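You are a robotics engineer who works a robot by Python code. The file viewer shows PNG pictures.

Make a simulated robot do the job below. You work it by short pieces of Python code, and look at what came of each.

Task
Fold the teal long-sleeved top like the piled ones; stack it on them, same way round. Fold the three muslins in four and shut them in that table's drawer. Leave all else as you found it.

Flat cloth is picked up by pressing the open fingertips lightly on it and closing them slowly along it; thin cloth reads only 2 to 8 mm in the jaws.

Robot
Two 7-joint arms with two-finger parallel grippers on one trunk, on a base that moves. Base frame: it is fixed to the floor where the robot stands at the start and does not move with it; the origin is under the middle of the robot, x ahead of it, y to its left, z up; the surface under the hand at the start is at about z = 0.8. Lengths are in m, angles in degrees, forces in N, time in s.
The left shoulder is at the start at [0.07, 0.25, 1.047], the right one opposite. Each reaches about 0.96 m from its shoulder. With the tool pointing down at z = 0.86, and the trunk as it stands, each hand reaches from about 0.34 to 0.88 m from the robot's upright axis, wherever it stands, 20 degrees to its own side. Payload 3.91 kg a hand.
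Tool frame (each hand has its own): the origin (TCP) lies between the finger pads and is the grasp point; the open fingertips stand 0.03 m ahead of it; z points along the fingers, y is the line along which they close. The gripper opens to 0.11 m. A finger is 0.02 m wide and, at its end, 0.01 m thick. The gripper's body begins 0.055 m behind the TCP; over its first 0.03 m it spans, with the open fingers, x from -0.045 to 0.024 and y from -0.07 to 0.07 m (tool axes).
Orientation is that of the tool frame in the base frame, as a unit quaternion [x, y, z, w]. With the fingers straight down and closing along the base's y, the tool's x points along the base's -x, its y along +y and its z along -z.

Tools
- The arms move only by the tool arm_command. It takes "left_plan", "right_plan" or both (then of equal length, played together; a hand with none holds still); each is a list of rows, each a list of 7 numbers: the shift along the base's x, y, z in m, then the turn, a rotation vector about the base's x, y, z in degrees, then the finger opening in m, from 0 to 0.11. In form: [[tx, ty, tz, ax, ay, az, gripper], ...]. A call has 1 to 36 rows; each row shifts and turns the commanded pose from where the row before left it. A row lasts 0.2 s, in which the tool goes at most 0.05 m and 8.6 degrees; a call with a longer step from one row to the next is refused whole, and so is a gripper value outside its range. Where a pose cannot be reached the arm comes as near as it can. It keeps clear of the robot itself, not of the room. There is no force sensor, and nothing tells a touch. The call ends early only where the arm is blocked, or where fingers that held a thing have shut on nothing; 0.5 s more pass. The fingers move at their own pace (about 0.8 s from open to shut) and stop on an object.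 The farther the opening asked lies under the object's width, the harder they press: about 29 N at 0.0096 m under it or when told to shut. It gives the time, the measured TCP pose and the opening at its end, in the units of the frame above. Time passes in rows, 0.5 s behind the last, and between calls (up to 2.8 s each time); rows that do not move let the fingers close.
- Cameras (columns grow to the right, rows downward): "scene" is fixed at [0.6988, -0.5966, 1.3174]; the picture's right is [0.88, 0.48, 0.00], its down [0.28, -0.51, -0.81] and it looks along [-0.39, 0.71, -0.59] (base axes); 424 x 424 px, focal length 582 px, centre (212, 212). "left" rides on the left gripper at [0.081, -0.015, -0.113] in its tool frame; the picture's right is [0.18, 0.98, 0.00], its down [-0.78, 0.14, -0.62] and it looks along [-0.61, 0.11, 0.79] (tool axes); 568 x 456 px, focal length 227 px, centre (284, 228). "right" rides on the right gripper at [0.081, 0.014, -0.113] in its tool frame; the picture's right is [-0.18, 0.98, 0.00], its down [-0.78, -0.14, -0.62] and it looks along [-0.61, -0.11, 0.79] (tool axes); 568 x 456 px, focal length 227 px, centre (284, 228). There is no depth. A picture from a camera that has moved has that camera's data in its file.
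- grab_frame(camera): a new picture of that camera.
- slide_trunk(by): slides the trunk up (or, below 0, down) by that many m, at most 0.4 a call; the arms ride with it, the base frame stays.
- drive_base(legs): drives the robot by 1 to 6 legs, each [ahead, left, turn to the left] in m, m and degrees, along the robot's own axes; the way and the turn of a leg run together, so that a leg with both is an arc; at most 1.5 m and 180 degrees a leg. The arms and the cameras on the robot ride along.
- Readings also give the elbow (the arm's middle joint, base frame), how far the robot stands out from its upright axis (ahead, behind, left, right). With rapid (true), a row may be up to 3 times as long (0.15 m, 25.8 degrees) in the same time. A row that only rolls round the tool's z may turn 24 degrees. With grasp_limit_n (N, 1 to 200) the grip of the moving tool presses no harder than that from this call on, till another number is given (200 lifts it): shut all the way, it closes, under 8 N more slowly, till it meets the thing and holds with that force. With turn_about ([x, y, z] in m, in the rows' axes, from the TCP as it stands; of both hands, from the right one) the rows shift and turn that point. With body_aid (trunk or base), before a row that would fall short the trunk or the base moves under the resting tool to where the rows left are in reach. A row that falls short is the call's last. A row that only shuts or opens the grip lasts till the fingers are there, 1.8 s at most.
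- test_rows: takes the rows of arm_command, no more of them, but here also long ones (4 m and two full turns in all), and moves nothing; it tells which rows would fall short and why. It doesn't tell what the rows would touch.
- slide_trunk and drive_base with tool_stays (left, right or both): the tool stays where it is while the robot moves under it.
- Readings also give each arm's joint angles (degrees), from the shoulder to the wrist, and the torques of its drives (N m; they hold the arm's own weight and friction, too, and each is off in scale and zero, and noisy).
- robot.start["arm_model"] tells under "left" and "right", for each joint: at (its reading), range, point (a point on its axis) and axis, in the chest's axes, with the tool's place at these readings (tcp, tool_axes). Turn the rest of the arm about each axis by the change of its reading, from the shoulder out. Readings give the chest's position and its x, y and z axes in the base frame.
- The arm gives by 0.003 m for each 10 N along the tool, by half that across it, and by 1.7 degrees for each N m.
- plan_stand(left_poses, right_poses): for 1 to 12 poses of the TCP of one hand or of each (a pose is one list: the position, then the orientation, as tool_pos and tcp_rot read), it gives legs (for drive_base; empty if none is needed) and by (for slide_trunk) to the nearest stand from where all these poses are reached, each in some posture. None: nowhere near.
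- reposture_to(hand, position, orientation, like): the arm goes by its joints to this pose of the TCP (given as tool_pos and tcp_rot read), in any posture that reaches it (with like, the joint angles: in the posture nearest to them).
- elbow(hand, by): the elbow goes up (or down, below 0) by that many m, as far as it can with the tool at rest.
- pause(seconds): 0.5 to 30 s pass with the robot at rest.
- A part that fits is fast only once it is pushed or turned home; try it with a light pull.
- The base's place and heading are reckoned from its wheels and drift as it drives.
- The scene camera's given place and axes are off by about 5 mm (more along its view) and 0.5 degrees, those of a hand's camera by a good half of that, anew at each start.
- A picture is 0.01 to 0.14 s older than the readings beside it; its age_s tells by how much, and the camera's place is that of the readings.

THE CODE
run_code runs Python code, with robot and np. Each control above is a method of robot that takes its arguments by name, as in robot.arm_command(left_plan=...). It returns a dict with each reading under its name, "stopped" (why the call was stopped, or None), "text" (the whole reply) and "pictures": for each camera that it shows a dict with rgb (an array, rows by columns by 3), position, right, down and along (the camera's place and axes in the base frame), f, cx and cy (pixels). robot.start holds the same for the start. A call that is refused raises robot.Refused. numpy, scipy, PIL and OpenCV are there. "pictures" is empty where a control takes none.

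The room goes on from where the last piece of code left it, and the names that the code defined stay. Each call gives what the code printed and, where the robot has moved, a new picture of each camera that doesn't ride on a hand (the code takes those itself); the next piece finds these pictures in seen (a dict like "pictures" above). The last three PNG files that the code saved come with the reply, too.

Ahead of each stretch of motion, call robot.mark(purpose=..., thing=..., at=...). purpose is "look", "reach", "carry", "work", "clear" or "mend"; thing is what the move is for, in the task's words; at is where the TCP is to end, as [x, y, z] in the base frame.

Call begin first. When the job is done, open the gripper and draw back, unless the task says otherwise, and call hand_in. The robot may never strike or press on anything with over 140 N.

Request:
begin()

```text
The code runs in /workdir/runs/start0.
time_s: 0.0
left_tool_pos: [0.4171, 0.0848, 0.9976]
left_tcp_rot: [-0.002, 1.0, -0.002, -0.001]
left_finger_gap: 0.11
left_joint angles: [105.0, 33.3, -81.9, 122.5, 109.4, -96.5, 91.4]
left_joint torques: [19.53, -1.69, 8.83, -2.13, 0.05, 0.14, 0.04]
left_elbow: [0.402, 0.4529, 1.1391]
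right_tool_pos: [0.463, -0.3472, 0.9481]
right_tcp_rot: [0.0, 1.0, 0.0, 0.002]
right_finger_gap: 0.11
right_joint angles: [105.1, 70.7, -91.8, 121.7, -79.5, 97.6, -128.4]
right_joint torques: [13.47, -2.32, 10.66, -0.47, -0.26, -0.13, -0.01]
right_elbow: [0.216, -0.621, 1.0861]
trunk travel left (down, up): [-0.482, 0.458]
robot x, y, heading: [0.0008, 0.0037, -0.1]
stands out: [0.52, 0.29, 0.52, 0.7]
chest position: [0.0034, -0.0011, 1.0466]
chest axes: [[1.0, 0.0, -0.0033], [0.0, 1.0, 0.0009], [0.0033, -0.0009, 1.0]]
at 0 s; pictures: scene
```

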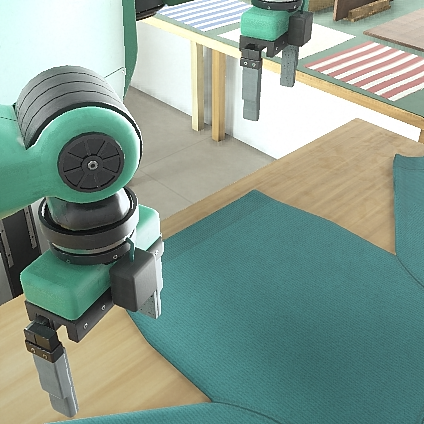

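```python
from PIL import Image
import json
print({k:v for k,v in robot.start.items() if k not in ('pictures',)})
def save(p,name,s=2):
    im=Image.fromarray(p['rgb']); im=im.resize((im.width*s,im.height*s),Image.LANCZOS); im.save(name)
P={}
for c in ['left','right','scene']:
    r=robot.grab_frame(camera=c)
    p=r['pictures'][c]; P[c]=p
    print(c,{k:v for k,v in p.items() if k!='rgb'})
    save(p,c+'.png')
```

```text
{'stopped': None, 'text': 'time_s: 0.0\nleft_tool_pos: [0.4171, 0.0848, 0.9976]\nleft_tcp_rot: [-0.002, 1.0, -0.002, -0.001]\nleft_finger_gap: 0.11\nleft_joint angles: [105.0, 33.3, -81.9, 122.5, 109.4, -96.5, 91.4]\nleft_joint torques: [19.53, -1.69, 8.83, -2.13, 0.05, 0.14, 0.04]\nleft_elbow: [0.402, 0.4529, 1.1391]\nright_tool_pos: [0.463, -0.3472, 0.9481]\nright_tcp_rot: [0.0, 1.0, 0.0, 0.002]\nright_finger_gap: 0.11\nright_joint angles: [105.1, 70.7, -91.8, 121.7, -79.5, 97.6, -128.4]\nright_joint torques: [13.47, -2.32, 10.66, -0.47, -0.26, -0.13, -0.01]\nright_elbow: [0.216, -0.621, 1.0861]\ntrunk travel left (down, up): [-0.482, 0.458]\nrobot x, y, heading: [0.0008, 0.0037, -0.1]\nstands out: [0.52, 0.29, 0.52, 0.7]\nchest position: [0.0034, -0.0011, 1.0466]\nchest axes: [[1.0, 0.0, -0.0033], [0.0, 1.0, 0.0009], [0.0033, -0.0009, 1.0]]', 'time_s': 0.0, 'left_tool_pos': [0.4171, 0.0848, 0.9976], 'left_tcp_rot': [-0.002, 1.0, -0.002, -0.001], 'left_finger_gap': 0.11, 'left_joint angles': [105.0, 33.3, -81.9, 122.5, 109.4, -96.5, 91.4], 'left_joint torques': [19.53, -1.69, 8.83, -2.13, 0.05, 0.14, 0.04], 'left_elbow': [0.402, 0.4529, 1.1391], 'right_tool_pos': [0.463, -0.3472, 0.9481], 'right_tcp_rot': [0.0, 1.0, 0.0, 0.002], 'right_finger_gap': 0.11, 'right_joint angles': [105.1, 70.7, -91.8, 121.7, -79.5, 97.6, -128.4], 'right_joint torques': [13.47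, -2.32, 10.66, -0.47, -0.26, -0.13, -0.01], 'right_elbow': [0.216, -0.621, 1.0861], 'trunk travel left (down, up)': [-0.482, 0.458], 'robot x, y, heading': [0.0008, 0.0037, -0.1], 'stands out': [0.52, 0.29, 0.52, 0.7], 'chest position': [0.0034, -0.0011, 1.0466], 'chest axes': [[1.0, 0.0, -0.0033], [0.0, 1.0, 0.0009], [0.0033, -0.0009, 1.0]], 'arm_model': {'left': {'at': [105.04, 33.34, -81.88, 122.51, 109.43, -96.54, 91.43], 'range': [[-66.0, 170.0], [-23.0, 147.0], [-147.0, 147.0], [2.0, 144.0], [-164.0, 164.0], [-115.0, 115.0], [-172.0, 172.0]], 'point': [[0.0665, 0.1754, 0.0004], [0.0665, 0.251, 0.0003], [0.1633, 0.317, 0.0266], [0.3987, 0.4544, 0.0935], [0.415, 0.3372, 0.1142], [0.4095, 0.0875, 0.144], [0.4098, 0.0872, 0.089]], 'axis': [[0.0, -1.0, 0.0009], [-0.2627, 0.0009, 0.9649], [-0.8061, -0.5499, -0.2189], [0.335, -0.1189, -0.9347], [0.0218, 0.9927, -0.1185], [-0.9998, 0.0213, -0.0051], [-0.005, 0.0048, 1.0]], 'slides': [False, False, False, False, False, False, False], 'tcp': [0.4104, 0.0865, -0.046], 'tool_axes': [[-1.0, -0.0036, -0.005], [-0.0036, 1.0, -0.0048], [0.005, -0.0048, -1.0]]}, 'right': {'at': [105.13, 70.74, -91.84, 121.71, -79.55, 97.64, -128.42], 'range': [[-66.0, 170.0], [-23.0, 147.0], [-147.0, 147.0], [2.0, 144.0], [-164.0, 164.0], [-115.0, 115.0], [-172.0, 172.0]], 'point': [[0.0665, -0.1734, 0.0007], [0.0665, -0.249, 0.0008], [0.1047, -0.3623, 0.0113], [0.2121, -0.62, 0.0403], [0.2999, -0.5406, 0.0606], [0.4545, -0.3452, 0.0957], [0.4551, -0.3453, 0.0407]], 'axis': [[0.0, -1.0, 0.0009], [0.2642, -0.0009, -0.9645], [0.3181, -0.944, 0.088], [-0.2349, 0.0115, 0.972], [0.6142, 0.7767, 0.1393], [-0.7835, 0.6213, -0.01], [0.0118, -0.0012, -0.9999]], 'slides': [False, False, False, False, False, False, False], 'tcp': [0.4567, -0.3454, -0.0943],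 'tool_axes': [[-0.9999, 0.0, -0.0118], [0.0, 1.0, -0.0012], [0.0118, -0.0012, -0.9999]]}}}
left {'position': array([0.3373, 0.0711, 1.1104]), 'right': array([-0.1821,  0.9832, -0.0022]), 'down': array([0.777 , 0.1452, 0.6125]), 'along': array([ 0.6026,  0.1098, -0.7904]), 'f': 226.9, 'cx': 284.0, 'cy': 228.0, 'age_s': 0.039}
right {'position': array([ 0.3816, -0.3329,  1.0609]), 'right': array([0.1781, 0.984 , 0.0015]), 'down': array([ 0.7734, -0.1409,  0.6181]), 'along': array([ 0.6084, -0.1089, -0.7861]), 'f': 226.9, 'cx': 284.0, 'cy': 228.0, 'age_s': 0.028}
scene {'position': array([ 0.6988, -0.5966,  1.3174]), 'right': array([0.877 , 0.4805, 0.    ]), 'down': array([ 0.2821, -0.5149, -0.8095]), 'along': array([-0.389 ,  0.71  , -0.5871]), 'f': 582.5, 'cx': 212.0, 'cy': 212.0, 'age_s': 0.05}
at 0 s; pictures: left.png, right.png, scene.png
```

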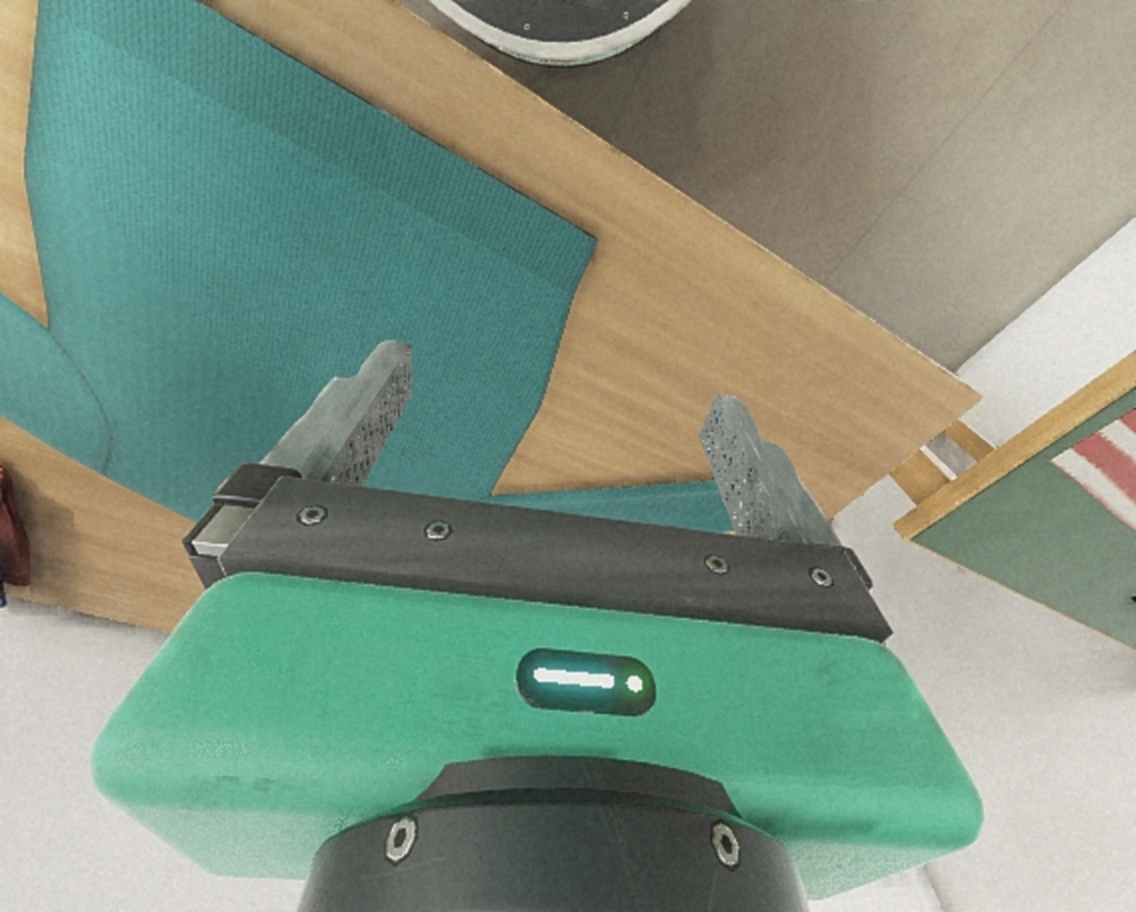

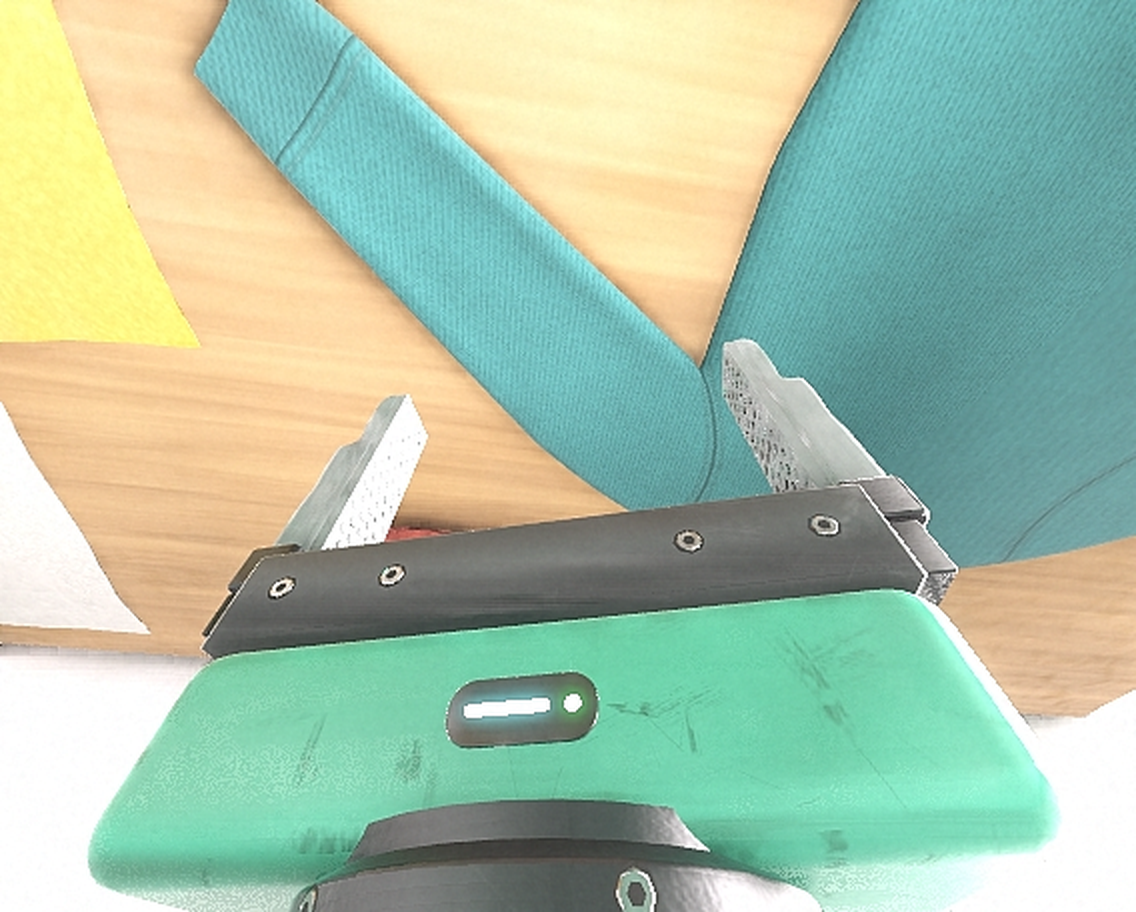

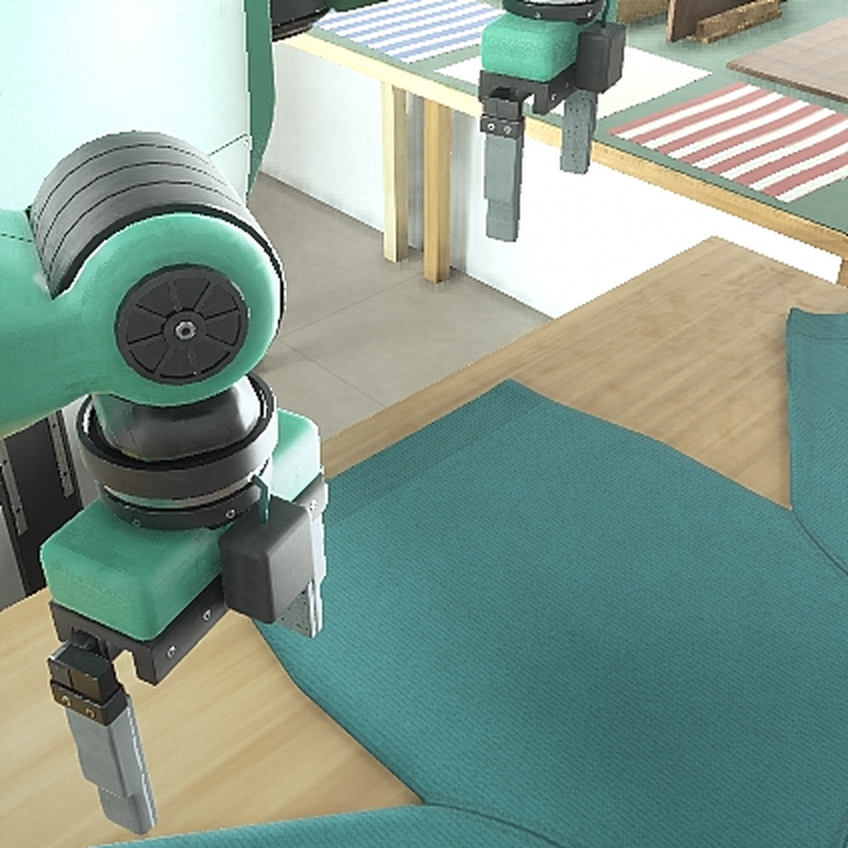

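```python
import cv2
from scipy.spatial.transform import Rotation as Rot
def ray(p,u,v):
    d=np.array(p['along'])+np.array(p['right'])*(u-p['cx'])/p['f']+np.array(p['down'])*(v-p['cy'])/p['f']
    return d/np.linalg.norm(d)
def hit(p,u,v,z=0.8):
    d=ray(p,u,v); o=np.array(p['position']); return o+d*(z-o[2])/d[2]
def proj(p,X):
    X=np.asarray(X,float)-np.array(p['position'])
    w=X@np.array(p['along'])
    return np.stack([p['cx']+p['f']*(X@np.array(p['right']))/w,p['cy']+p['f']*(X@np.array(p['down']))/w],-1),w
def tri(obs):
    A=np.zeros((3,3));b=np.zeros(3)
    for p,u,v in obs:
        d=ray(p,u,v);M=np.eye(3)-np.outer(d,d);A+=M;b+=M@np.array(p['position'])
    X=np.linalg.solve(A,b)
    return X,[np.round(proj(p,X)[0]-[u,v],1) for p,u,v in obs]
def ortho(p,xr,yr,z=0.8,res=0.002,grid=0.1):
    xs=np.arange(xr[1],xr[0],-res); ys=np.arange(yr[1],yr[0],-res)
    Xg,Yg=np.meshgrid(xs,ys,indexing='ij')
    uv,w=proj(p,np.stack([Xg,Yg,np.full_like(Xg,z)],-1))
    uv[w<0.02]=-10
    im=cv2.remap(p['rgb'],uv[...,0].astype(np.float32),uv[...,1].astype(np.float32),cv2.INTER_CUBIC)
    im=np.ascontiguousarray(im)
    if grid:
        ov=im.copy()
        for x in np.arange(np.ceil(xr[0]/grid)*grid,xr[1],grid):
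            r=int(round((xr[1]-x)/res)); cv2.line(ov,(0,r),(im.shape[1],r),(255,0,255),1); cv2.putText(im,'%.2f'%x,(2,r-2),0,0.4,(255,0,0),1);cv2.putText(ov,'%.2f'%x,(2,r-2),0,0.4,(255,0,0),1)
        for y in np.arange(np.ceil(yr[0]/grid)*grid,yr[1],grid):
            c=int(round((yr[1]-y)/res)); cv2.line(ov,(c,0),(c,im.shape[0]),(255,0,255),1); cv2.putText(im,'%.2f'%y,(c+2,12),0,0.4,(255,0,0),1);cv2.putText(ov,'%.2f'%y,(c+2,12),0,0.4,(255,0,0),1)
        im=cv2.addWeighted(im,0.7,ov,0.3,0)
    return im
for c in P:
    Image.fromarray(ortho(P[c],(-0.5,1.4),(-1.2,1.4),res=0.0025)).save('o_'+c+'.png')
# triangulate
print(tri([(P['left'],597/2,239/2),(P['scene'],511/2,379/2)]))
print(tri([(P['left'],981/2,397/2),(P['scene'],714/2,237/2)]))
print(tri([(P['left'],48/2,329/2),(P['scene'],424/2,803/2),(P['right'],699/2,367/2)]))
print(tri([(P['left'],493/2,495/2),(P['scene'],793/2,512/2)]))
```

```text
(array([0.39640853, 0.09874624, 0.8133949 ]), [array([-0.3, -1. ]), array([ 0.7, -0.2])])
(array([0.45671876, 0.41901072, 0.80578249]), [array([1. , 1.5]), array([-1.1,  1. ])])
(array([ 0.52448754, -0.27137794,  0.80438163]), [array([-4.9, -2.1]), array([3.3, 3.4]), array([ 3.4, -1.2])])
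(array([0.62758215, 0.05450042, 0.80457945]), [array([0. , 0.1]), array([-0.1,  0. ])])
at 0 s; pictures: o_left.png, o_right.png, o_scene.png
```

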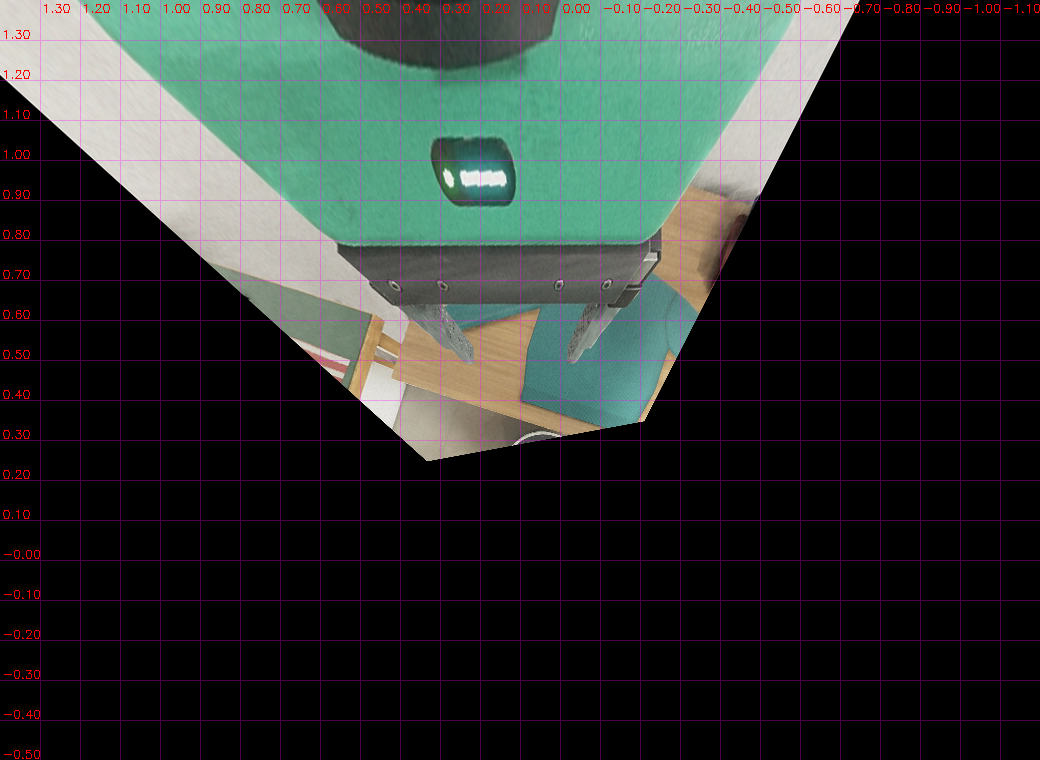

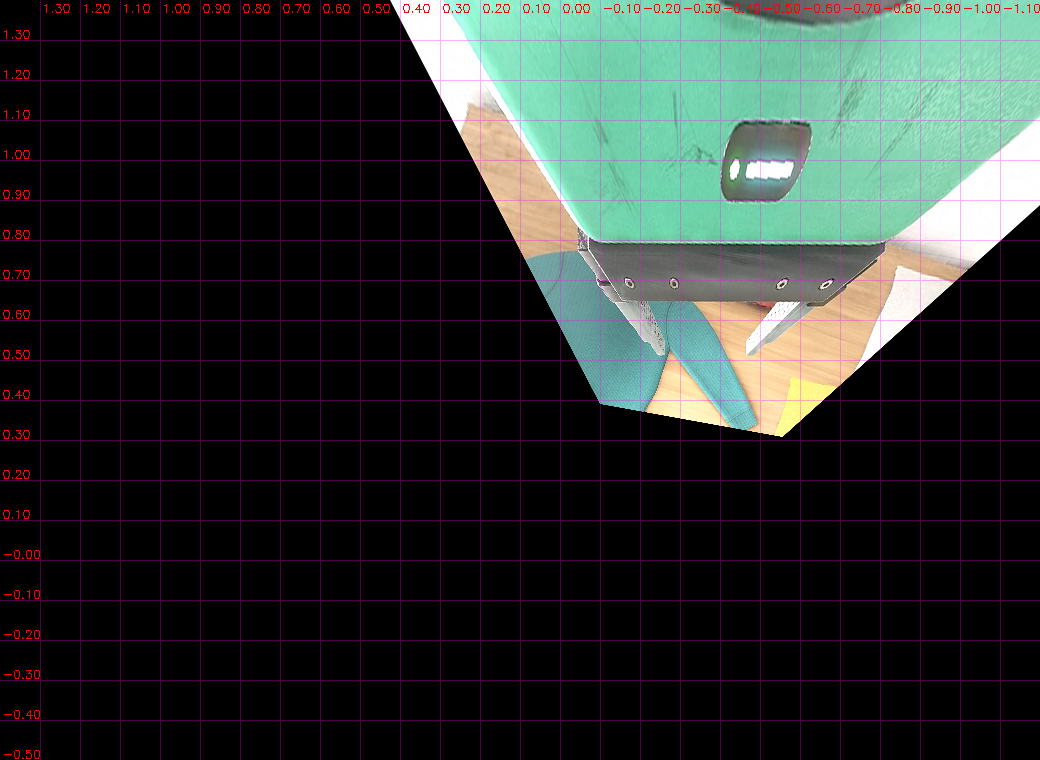

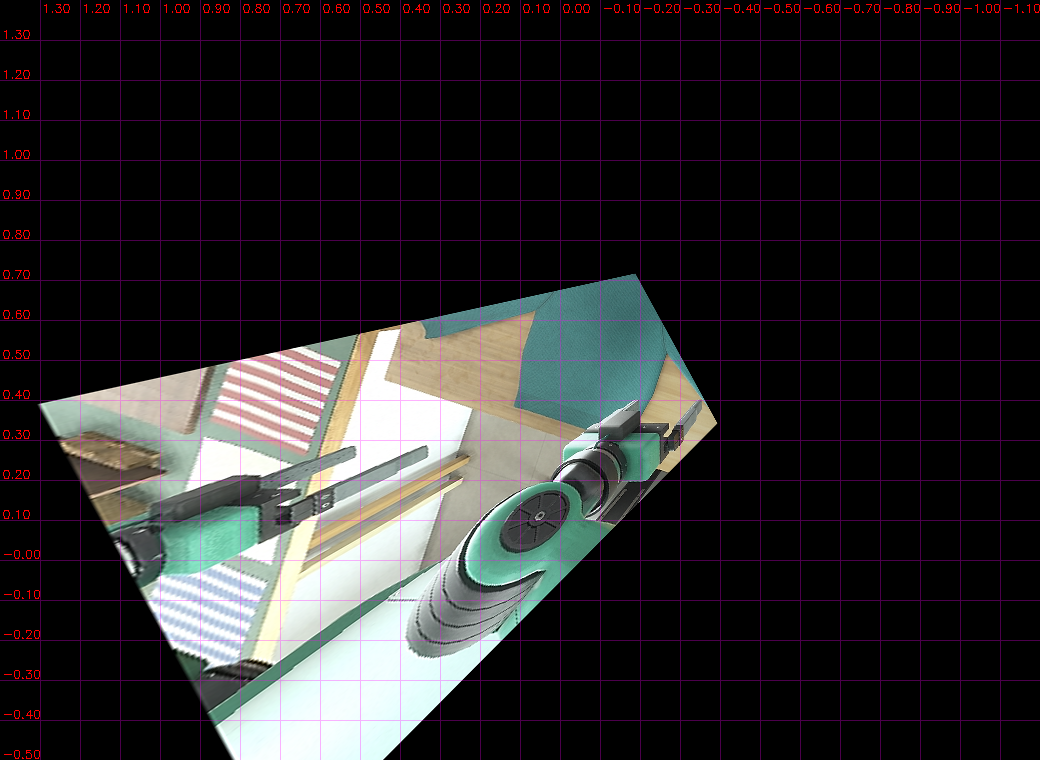

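```python
r=robot.test_rows(left_plan=[[0,0.02,0.05,0,0,0,0.11]]*7,right_plan=[[0,0,0.055,0,0,0,0.11]]*7)
print(r['text'])
help(robot.test_rows)
print([a for a in dir(robot) if not a.startswith('_')])
```

```text
every row is in reach
Help on function call in module __main__:

call(**given)

['Refused', 'start']
at 0 s; pictures: scene
```

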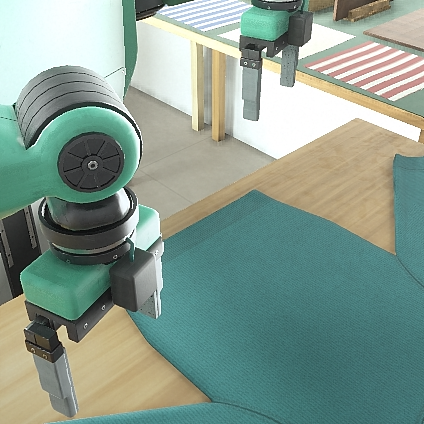

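```python
from scipy.spatial.transform import Slerp
S={'r':robot.start}
def upd(r):
    if 'left_tool_pos' in r: S['r']=r
    return r
def pose(h):
    r=S['r']; return np.array(r[h+'_tool_pos']),Rot.from_quat(r[h+'_tcp_rot'])
G={'left':0.11,'right':0.11}
DOWN=Rot.from_quat([0,1,0,0])
def R_(yaw=0,pitch=0,roll=0):
    # yaw about base z; pitch>0 swings the fingertips ahead (away from the camera side); roll>0 swings them to the left
    return Rot.from_euler('z',yaw,degrees=True)*Rot.from_euler('x',roll,degrees=True)*Rot.from_euler('y',-pitch,degrees=True)*DOWN
def brief(r):
    print('t',r.get('time_s'),'stopped',r.get('stopped'))
    for h in ['left','right']:
        if h+'_tool_pos' in r:
            Rm=Rot.from_quat(r[h+'_tcp_rot']).as_matrix()
            print(h,r[h+'_tool_pos'],'z',np.round(Rm[:,2],2),'y',np.round(Rm[:,1],2),'gap',r[h+'_finger_gap'],'q',r[h+'_joint angles'],'el',r[h+'_elbow'])
    print('base',r.get('robot x, y, heading'),'chest',r.get('chest position'))
def build(wps,step=0.045,astep=8.0):
    # wps: list of dicts {'left':(pos,rot,grip),'right':(...),'n':rows,'step':m}
    hs=[h for h in ['left','right'] if any(h in w for w in wps)]
    cur={h:(*pose(h),G[h]) for h in hs}; rows={h:[] for h in hs}
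    for w in wps:
        tg={}
        n=w.get('n',1)
        for h in hs:
            t=w.get(h,(None,None,None))
            t=tuple(cur[h][i] if t[i] is None else t[i] for i in range(3)); t=(np.array(t[0],float),t[1],t[2]); tg[h]=t
            n=max(n,int(np.ceil(np.linalg.norm(t[0]-cur[h][0])/w.get('step',step)-1e-6)),int(np.ceil(np.degrees((t[1]*cur[h][1].inv()).magnitude())/astep-1e-6)))
        for h in hs:
            dp=(tg[h][0]-cur[h][0])/n; dr=(tg[h][1]*cur[h][1].inv()).as_rotvec(degrees=True)/n
            for i in range(n):
                g=cur[h][2]+(tg[h][2]-cur[h][2])*(i+1)/n
                rows[h].append([*map(float,dp),*map(float,dr),float(min(0.11,max(0,g)))])
            cur[h]=tg[h]
    return rows
def test(wps,**k):
    rows=build(wps,**k); n=len(next(iter(rows.values())))
    if n>36: print('rows',n,'too many'); 
    r=robot.test_rows(**{h+'_plan':rows[h][:36] for h in rows}); print(n,'rows:',r['text']); return r
def go(wps,quiet=False,step=0.045,astep=8.0,**k):
    rows=build(wps,step,astep); n=len(next(iter(rows.values())))
    for i in range(0,n,36):
        r=upd(robot.arm_command(**{h+'_plan':rows[h][i:i+36] for h in rows},**k))
        for h in rows: G[h]=rows[h][min(n,i+36)-1][6]
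        if r['stopped']: print(r['text']); break
    if not quiet: brief(r)
    return r
HIST=[]
def snap(*cs,s=2,sv=True):
    out=[]
    for c in cs:
        p=robot.grab_frame(camera=c)['pictures'][c]; P[c]=p; HIST.append((c,p)); out.append(p)
        if sv: save(p,c+'.png',s)
    print('hist',len(HIST)-len(cs),'..',len(HIST)-1)
    return out
P0=dict(P)
robot.mark(purpose='look',thing='teal top, piled tops and muslins',at=[0.45,0.15,1.27])
r=go([{'left':([0.45,0.15,1.27],R_(0),None),'right':([0.46,-0.38,1.22],R_(0),None)}])
snap('left','right')
```

```text
t 2.6 stopped None
left [0.4476, 0.1509, 1.2707] z [ 0.  0. -1.] y [-0.  1. -0.] gap 0.11 q [140.8, 33.5, -93.9, 91.4, 134.5, -111.4, 65.3] el [0.2891, 0.4541, 1.313]
right [0.4587, -0.3792, 1.2211] z [ 0.  0. -1.] y [0. 1. 0.] gap 0.11 q [149.9, 57.5, -112.4, 96.0, -55.7, 115.4, -140.0] el [0.1921, -0.5769, 1.2428]
base [0.0008, 0.0037, -0.1] chest [0.003, -0.0008, 1.0466]
hist 0 .. 1
at 3 s; pictures: scene, left.png, right.png
```

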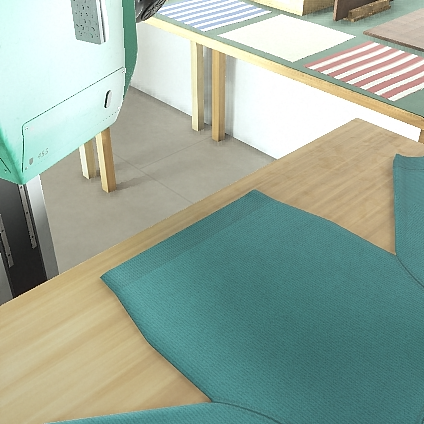

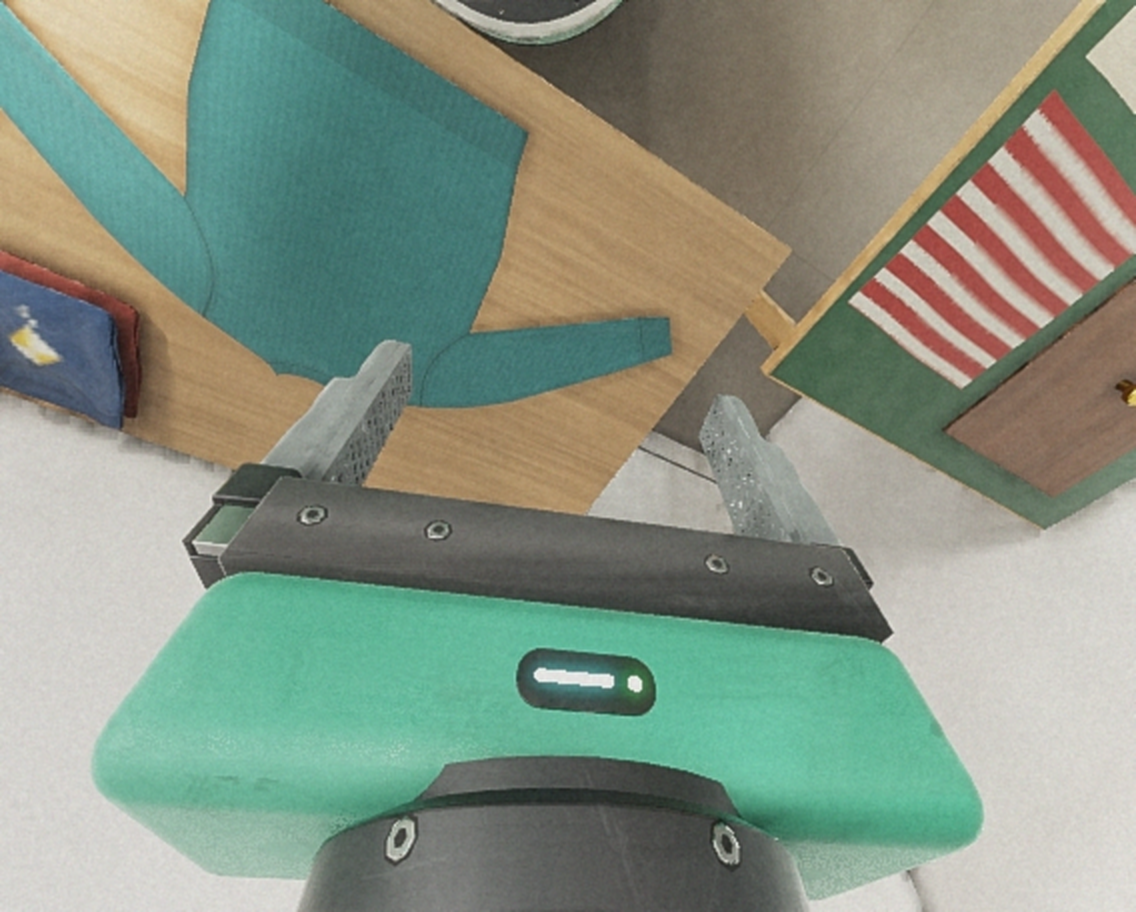

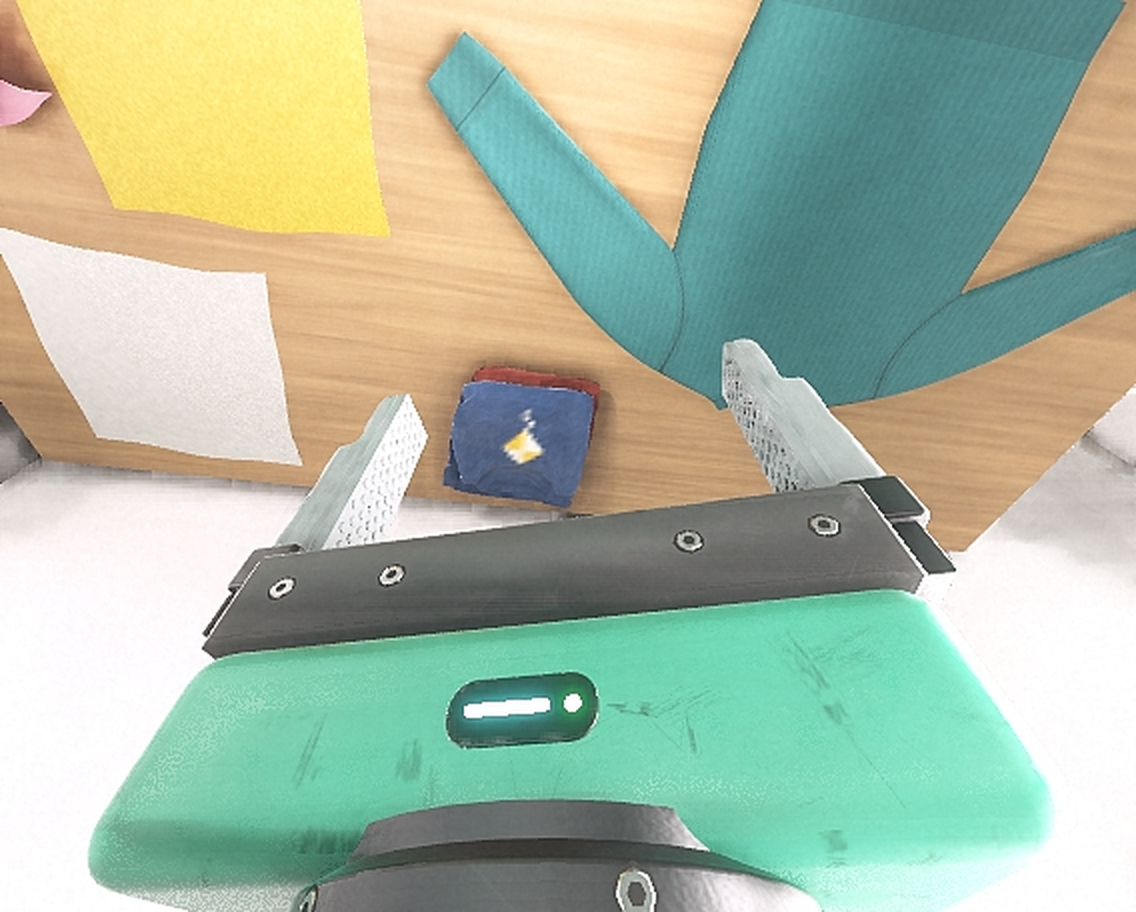

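```python
snap('scene',sv=False)
Image.fromarray(ortho(P['right'],(0.1,1.1),(-1.3,0.5),z=0.805,res=0.0015)).save('a.png')
Image.fromarray(ortho(P['left'],(0.1,1.1),(-0.6,1.2),z=0.805,res=0.0015)).save('b.png')
im=Image.fromarray(P['right']['rgb'][170:270,205:320]).rotate(180).resize((1150,1000),Image.BICUBIC); im.save('c.png')
```

```text
hist 2 .. 2
at 3 s; pictures: a.png, b.png, c.png
```

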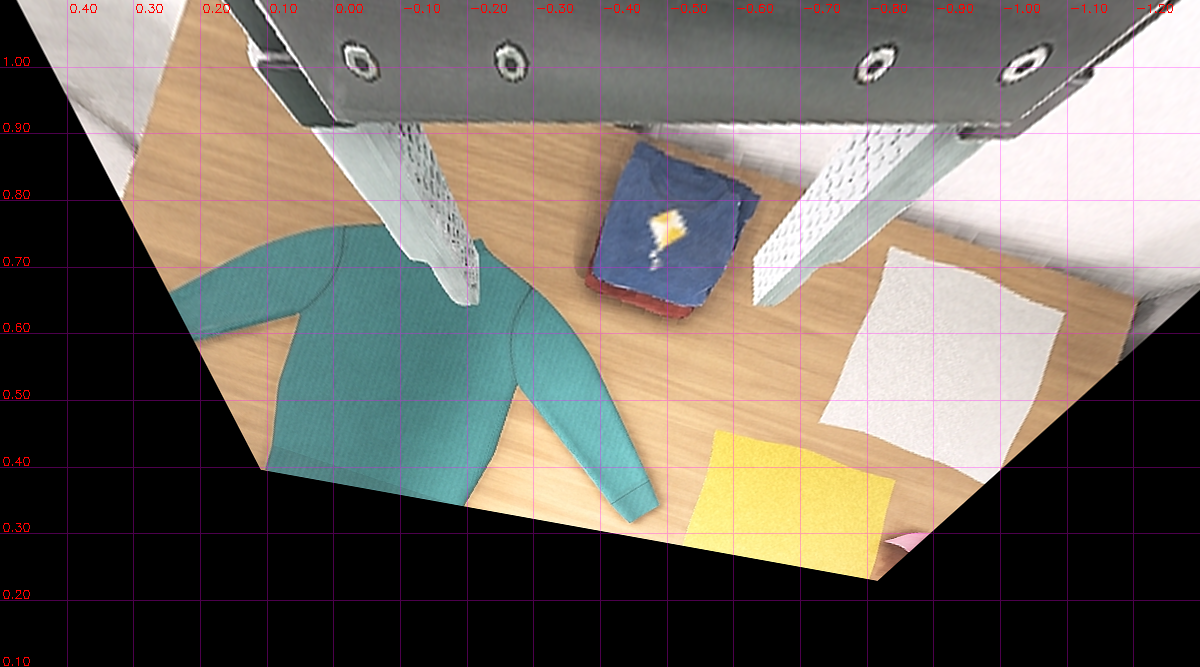

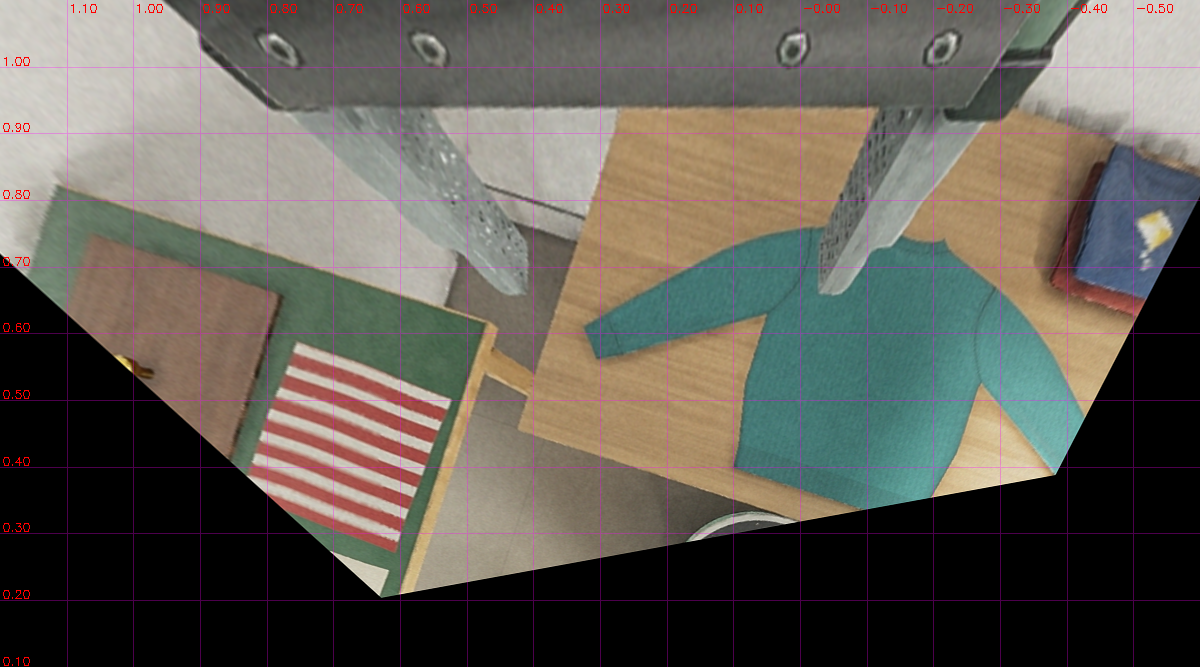

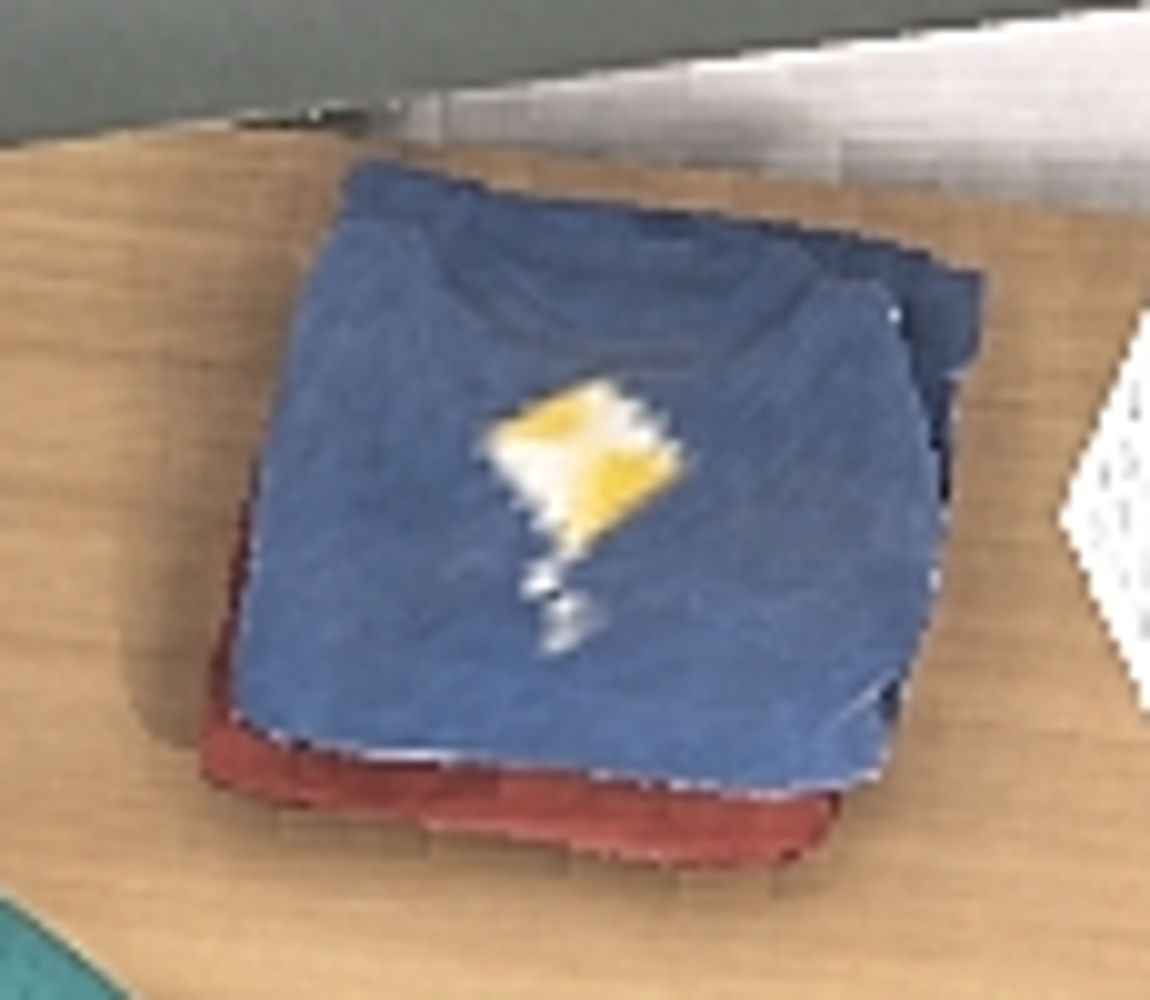

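```python
Image.fromarray(P['scene']['rgb'][0:200,124:424]).resize((1500,1000),Image.BICUBIC).save('a.png')
Image.fromarray(P['right']['rgb'][0:260,0:220]).rotate(180).resize((880,1040),Image.BICUBIC).save('b.png')
Image.fromarray(P['left']['rgb'][0:280,330:568]).rotate(180).resize((952,1120),Image.BICUBIC).save('c.png')
```

```text
at 3 s; pictures: a.png, b.png, c.png
```

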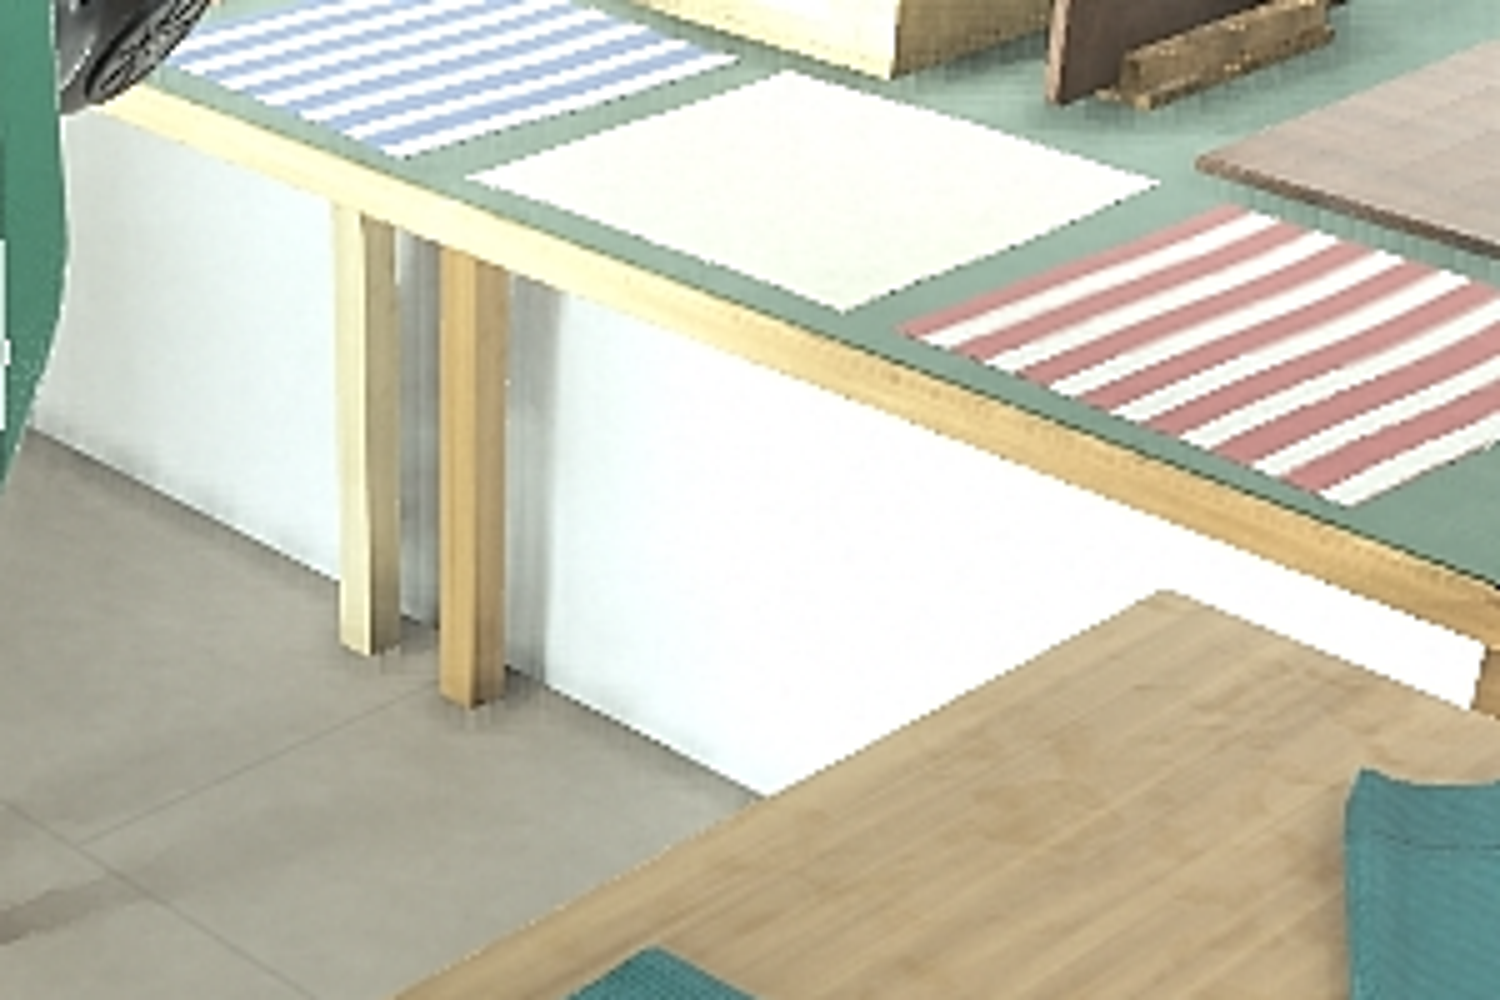

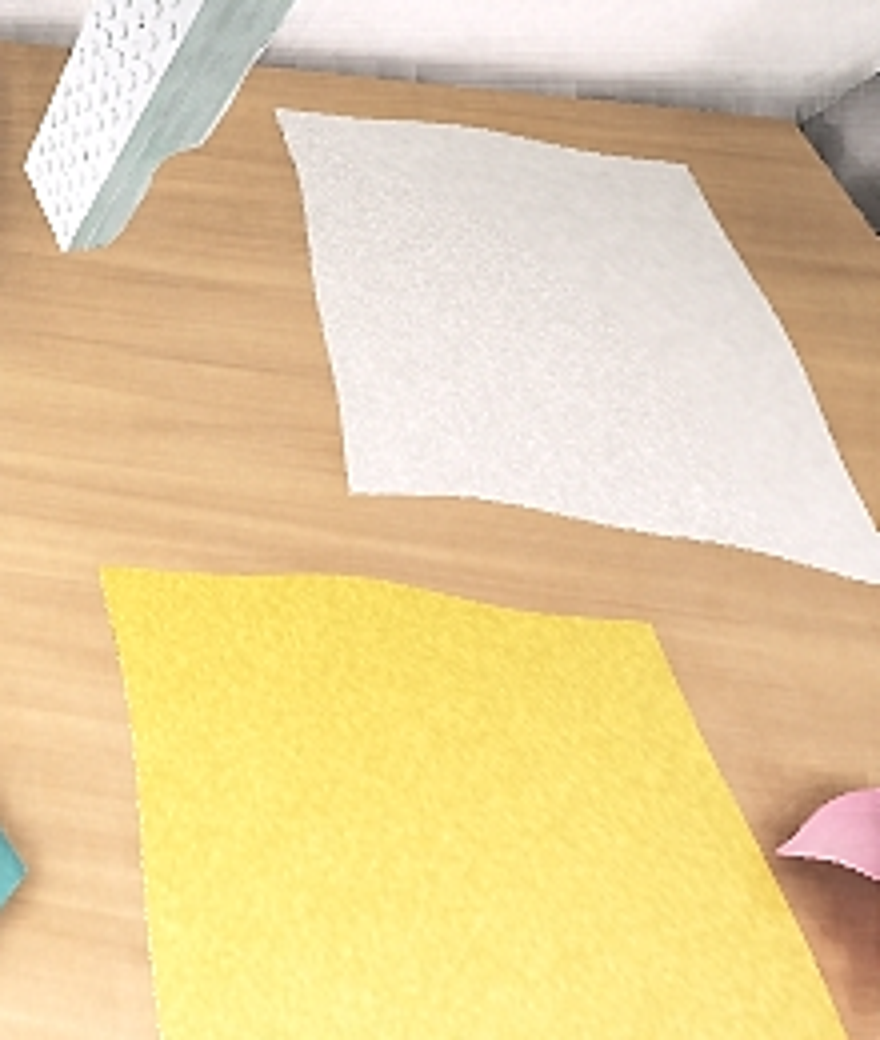

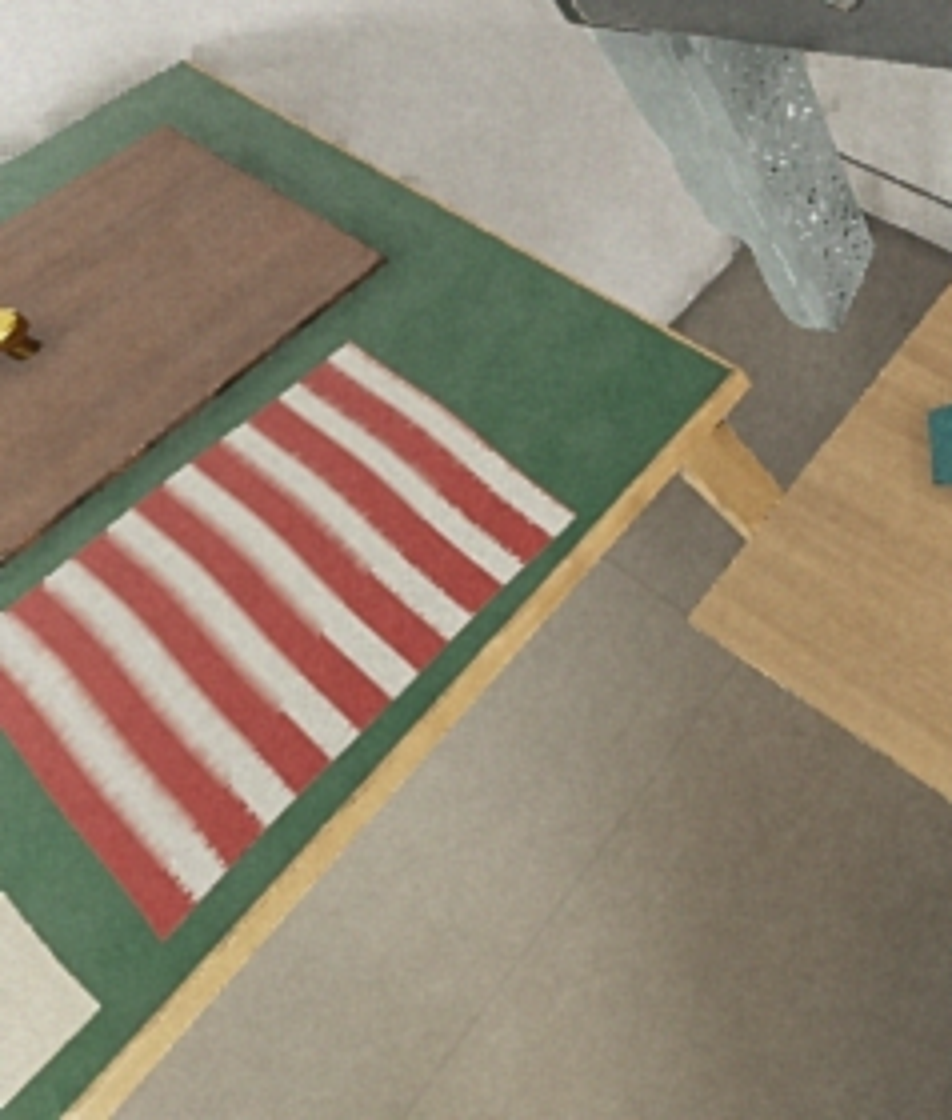

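```python
L1,R1,S1=HIST[0][1],HIST[1][1],HIST[2][1]
# table near edge
e=[hit(S1,357,118.5,0.803),hit(S1,0,304,0.803),hit(L1,792/2,249/2,0.803),hit(L1,430/2,0,0.803)]
print(np.round(e,3))
print('yaw',np.degrees(np.arctan2(*(e[0]-e[1])[[1,0]]))-90,np.degrees(np.arctan2(*(e[2]-e[3])[[1,0]]))-90)
print('hemL',tri([(L1,528/2,133/2),(S1,255.5,189.5),(P0['left'],597/2,239/2),(R1,1127/2,5/2)]))
print('armpitR',tri([(L1,186/2,197/2),(S1,212,401.5),(R1,674/2,250/2),(P0['right'],699/2,367/2)]))
print('armpitL',tri([(L1,471/2,333/2),(S1,396.5,256),(R1,961/2,293/2)]))
print('shoulderR',tri([(L1,206/2,317/2),(R1,663/2,373/2)]))
print('neckR',tri([(L1,276/2,375/2),(R1,720/2,409/2)]))
print('pile blue near-left',tri([(L1,112/2,318/2),(R1,593/2,396/2)]))
print('pile blue far-left',tri([(L1,122/2,429/2),(R1,570/2,507/2)]))
print('pile red near-left',tri([(L1,138/2,309/2),(R1,600/2,384/2)]))
print('kite',tri([(L1,34/2,345/2),(R1,522/2,447/2)]))
```

```text
[[ 0.456  0.43   0.803]
 [ 0.221 -0.27   0.803]
 [ 0.457  0.426  0.803]
 [ 0.319  0.001  0.803]]
yaw -18.518691477851334 -17.968085196445216
hemL (array([0.39793321, 0.09973022, 0.81217836]), [array([-0.7, -1.5]), array([1.9, 0.4]), array([0.1, 0.2]), array([ 0.9, -0.8])])
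armpitR (array([ 0.52452947, -0.27225017,  0.8054175 ]), [array([-2.5, -1.7]), array([2.9, 3.4]), array([ 0.4, -0.3]), array([ 2.9, -0.6])])
armpitL (array([0.62959903, 0.05249352, 0.80617002]), [array([-0.4, -0.3]), array([1.2, 0.4]), array([ 0.8, -0.5])])
shoulderR (array([ 0.67444131, -0.2918249 ,  0.80063403]), [array([-0. ,  0.5]), array([-0. , -0.5])])
neckR (array([ 0.74470166, -0.21747071,  0.80246851]), [array([ 0. , -0.1]), array([0. , 0.1])])
pile blue near-left (array([ 0.67866194, -0.38569274,  0.82931656]), [array([ 0. , -0.6]), array([0.1, 0.6])])
pile blue far-left (array([ 0.86789565, -0.4495472 ,  0.82586758]), [array([-0.2,  0.6]), array([-0. , -0.6])])
pile red near-left (array([ 0.67734154, -0.37501201,  0.80074855]), [array([0., 0.]), array([-0., -0.])])
kite (array([ 0.73306212, -0.49226346,  0.8381234 ]), [array([-0. ,  0.3]), array([-0. , -0.3])])
at 3 s; pictures: none, as the robot has not moved
```

```python
TY=-18.0
cU=np.array([np.cos(np.radians(TY)),np.sin(np.radians(TY)),0]); cV=np.array([-cU[1],cU[0],0])
def W(u,v,z): return cU*u+cV*v+np.array([0,0,z])
def T(X): X=np.asarray(X); return np.stack([X@cU,X@cV,X[...,2]],-1)
def orthoT(p,ur,vr,z=0.803,res=0.001,grid=0.05):
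    us=np.arange(ur[1],ur[0],-res); vs=np.arange(vr[1],vr[0],-res)
    Ug,Vg=np.meshgrid(us,vs,indexing='ij')
    X=Ug[...,None]*cU+Vg[...,None]*cV+np.array([0,0,z])
    uv,w=proj(p,X); uv[w<0.02]=-10
    uv=uv-0.5
    im=np.ascontiguousarray(cv2.remap(p['rgb'],uv[...,0].astype(np.float32),uv[...,1].astype(np.float32),cv2.INTER_CUBIC))
    if grid:
        ov=im.copy()
        for x in np.arange(np.ceil(ur[0]/grid-1e-6)*grid,ur[1],grid):
            r=int(round((ur[1]-x)/res)); cv2.line(ov,(0,r),(im.shape[1],r),(255,0,255),1)
            for q in (im,ov): cv2.putText(q,'%.2f'%x,(2,r-2),0,0.4,(255,0,0),1)
        for y in np.arange(np.ceil(vr[0]/grid-1e-6)*grid,vr[1],grid):
            c=int(round((vr[1]-y)/res)); cv2.line(ov,(c,0),(c,im.shape[0]),(255,0,255),1)
            for q in (im,ov): cv2.putText(q,'%.2f'%y,(c+2,12),0,0.4,(255,0,0),1)
        im=cv2.addWeighted(im,0.75,ov,0.25,0)
    return im
def osave(name,p,ur,vr,**k): Image.fromarray(orthoT(p,ur,vr,**k)).save(name)
osave('a.png',R1,(0.25,1.05),(-0.5,0.6))
osave('b.png',L1,(0.25,1.05),(-0.5,0.6))
osave('c.png',R1,(0.7,1.05),(-0.45,-0.1),z=0.835,res=0.0004)
print(T(hit(S1,101,277,0.81)),T(hit(S1,255.5,189.5,0.81)))
```

```text
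[ 0.34538932 -0.07327727  0.81      ] [0.34261523 0.21904163 0.81      ]
at 3 s; pictures: a.png, b.png, c.png
```

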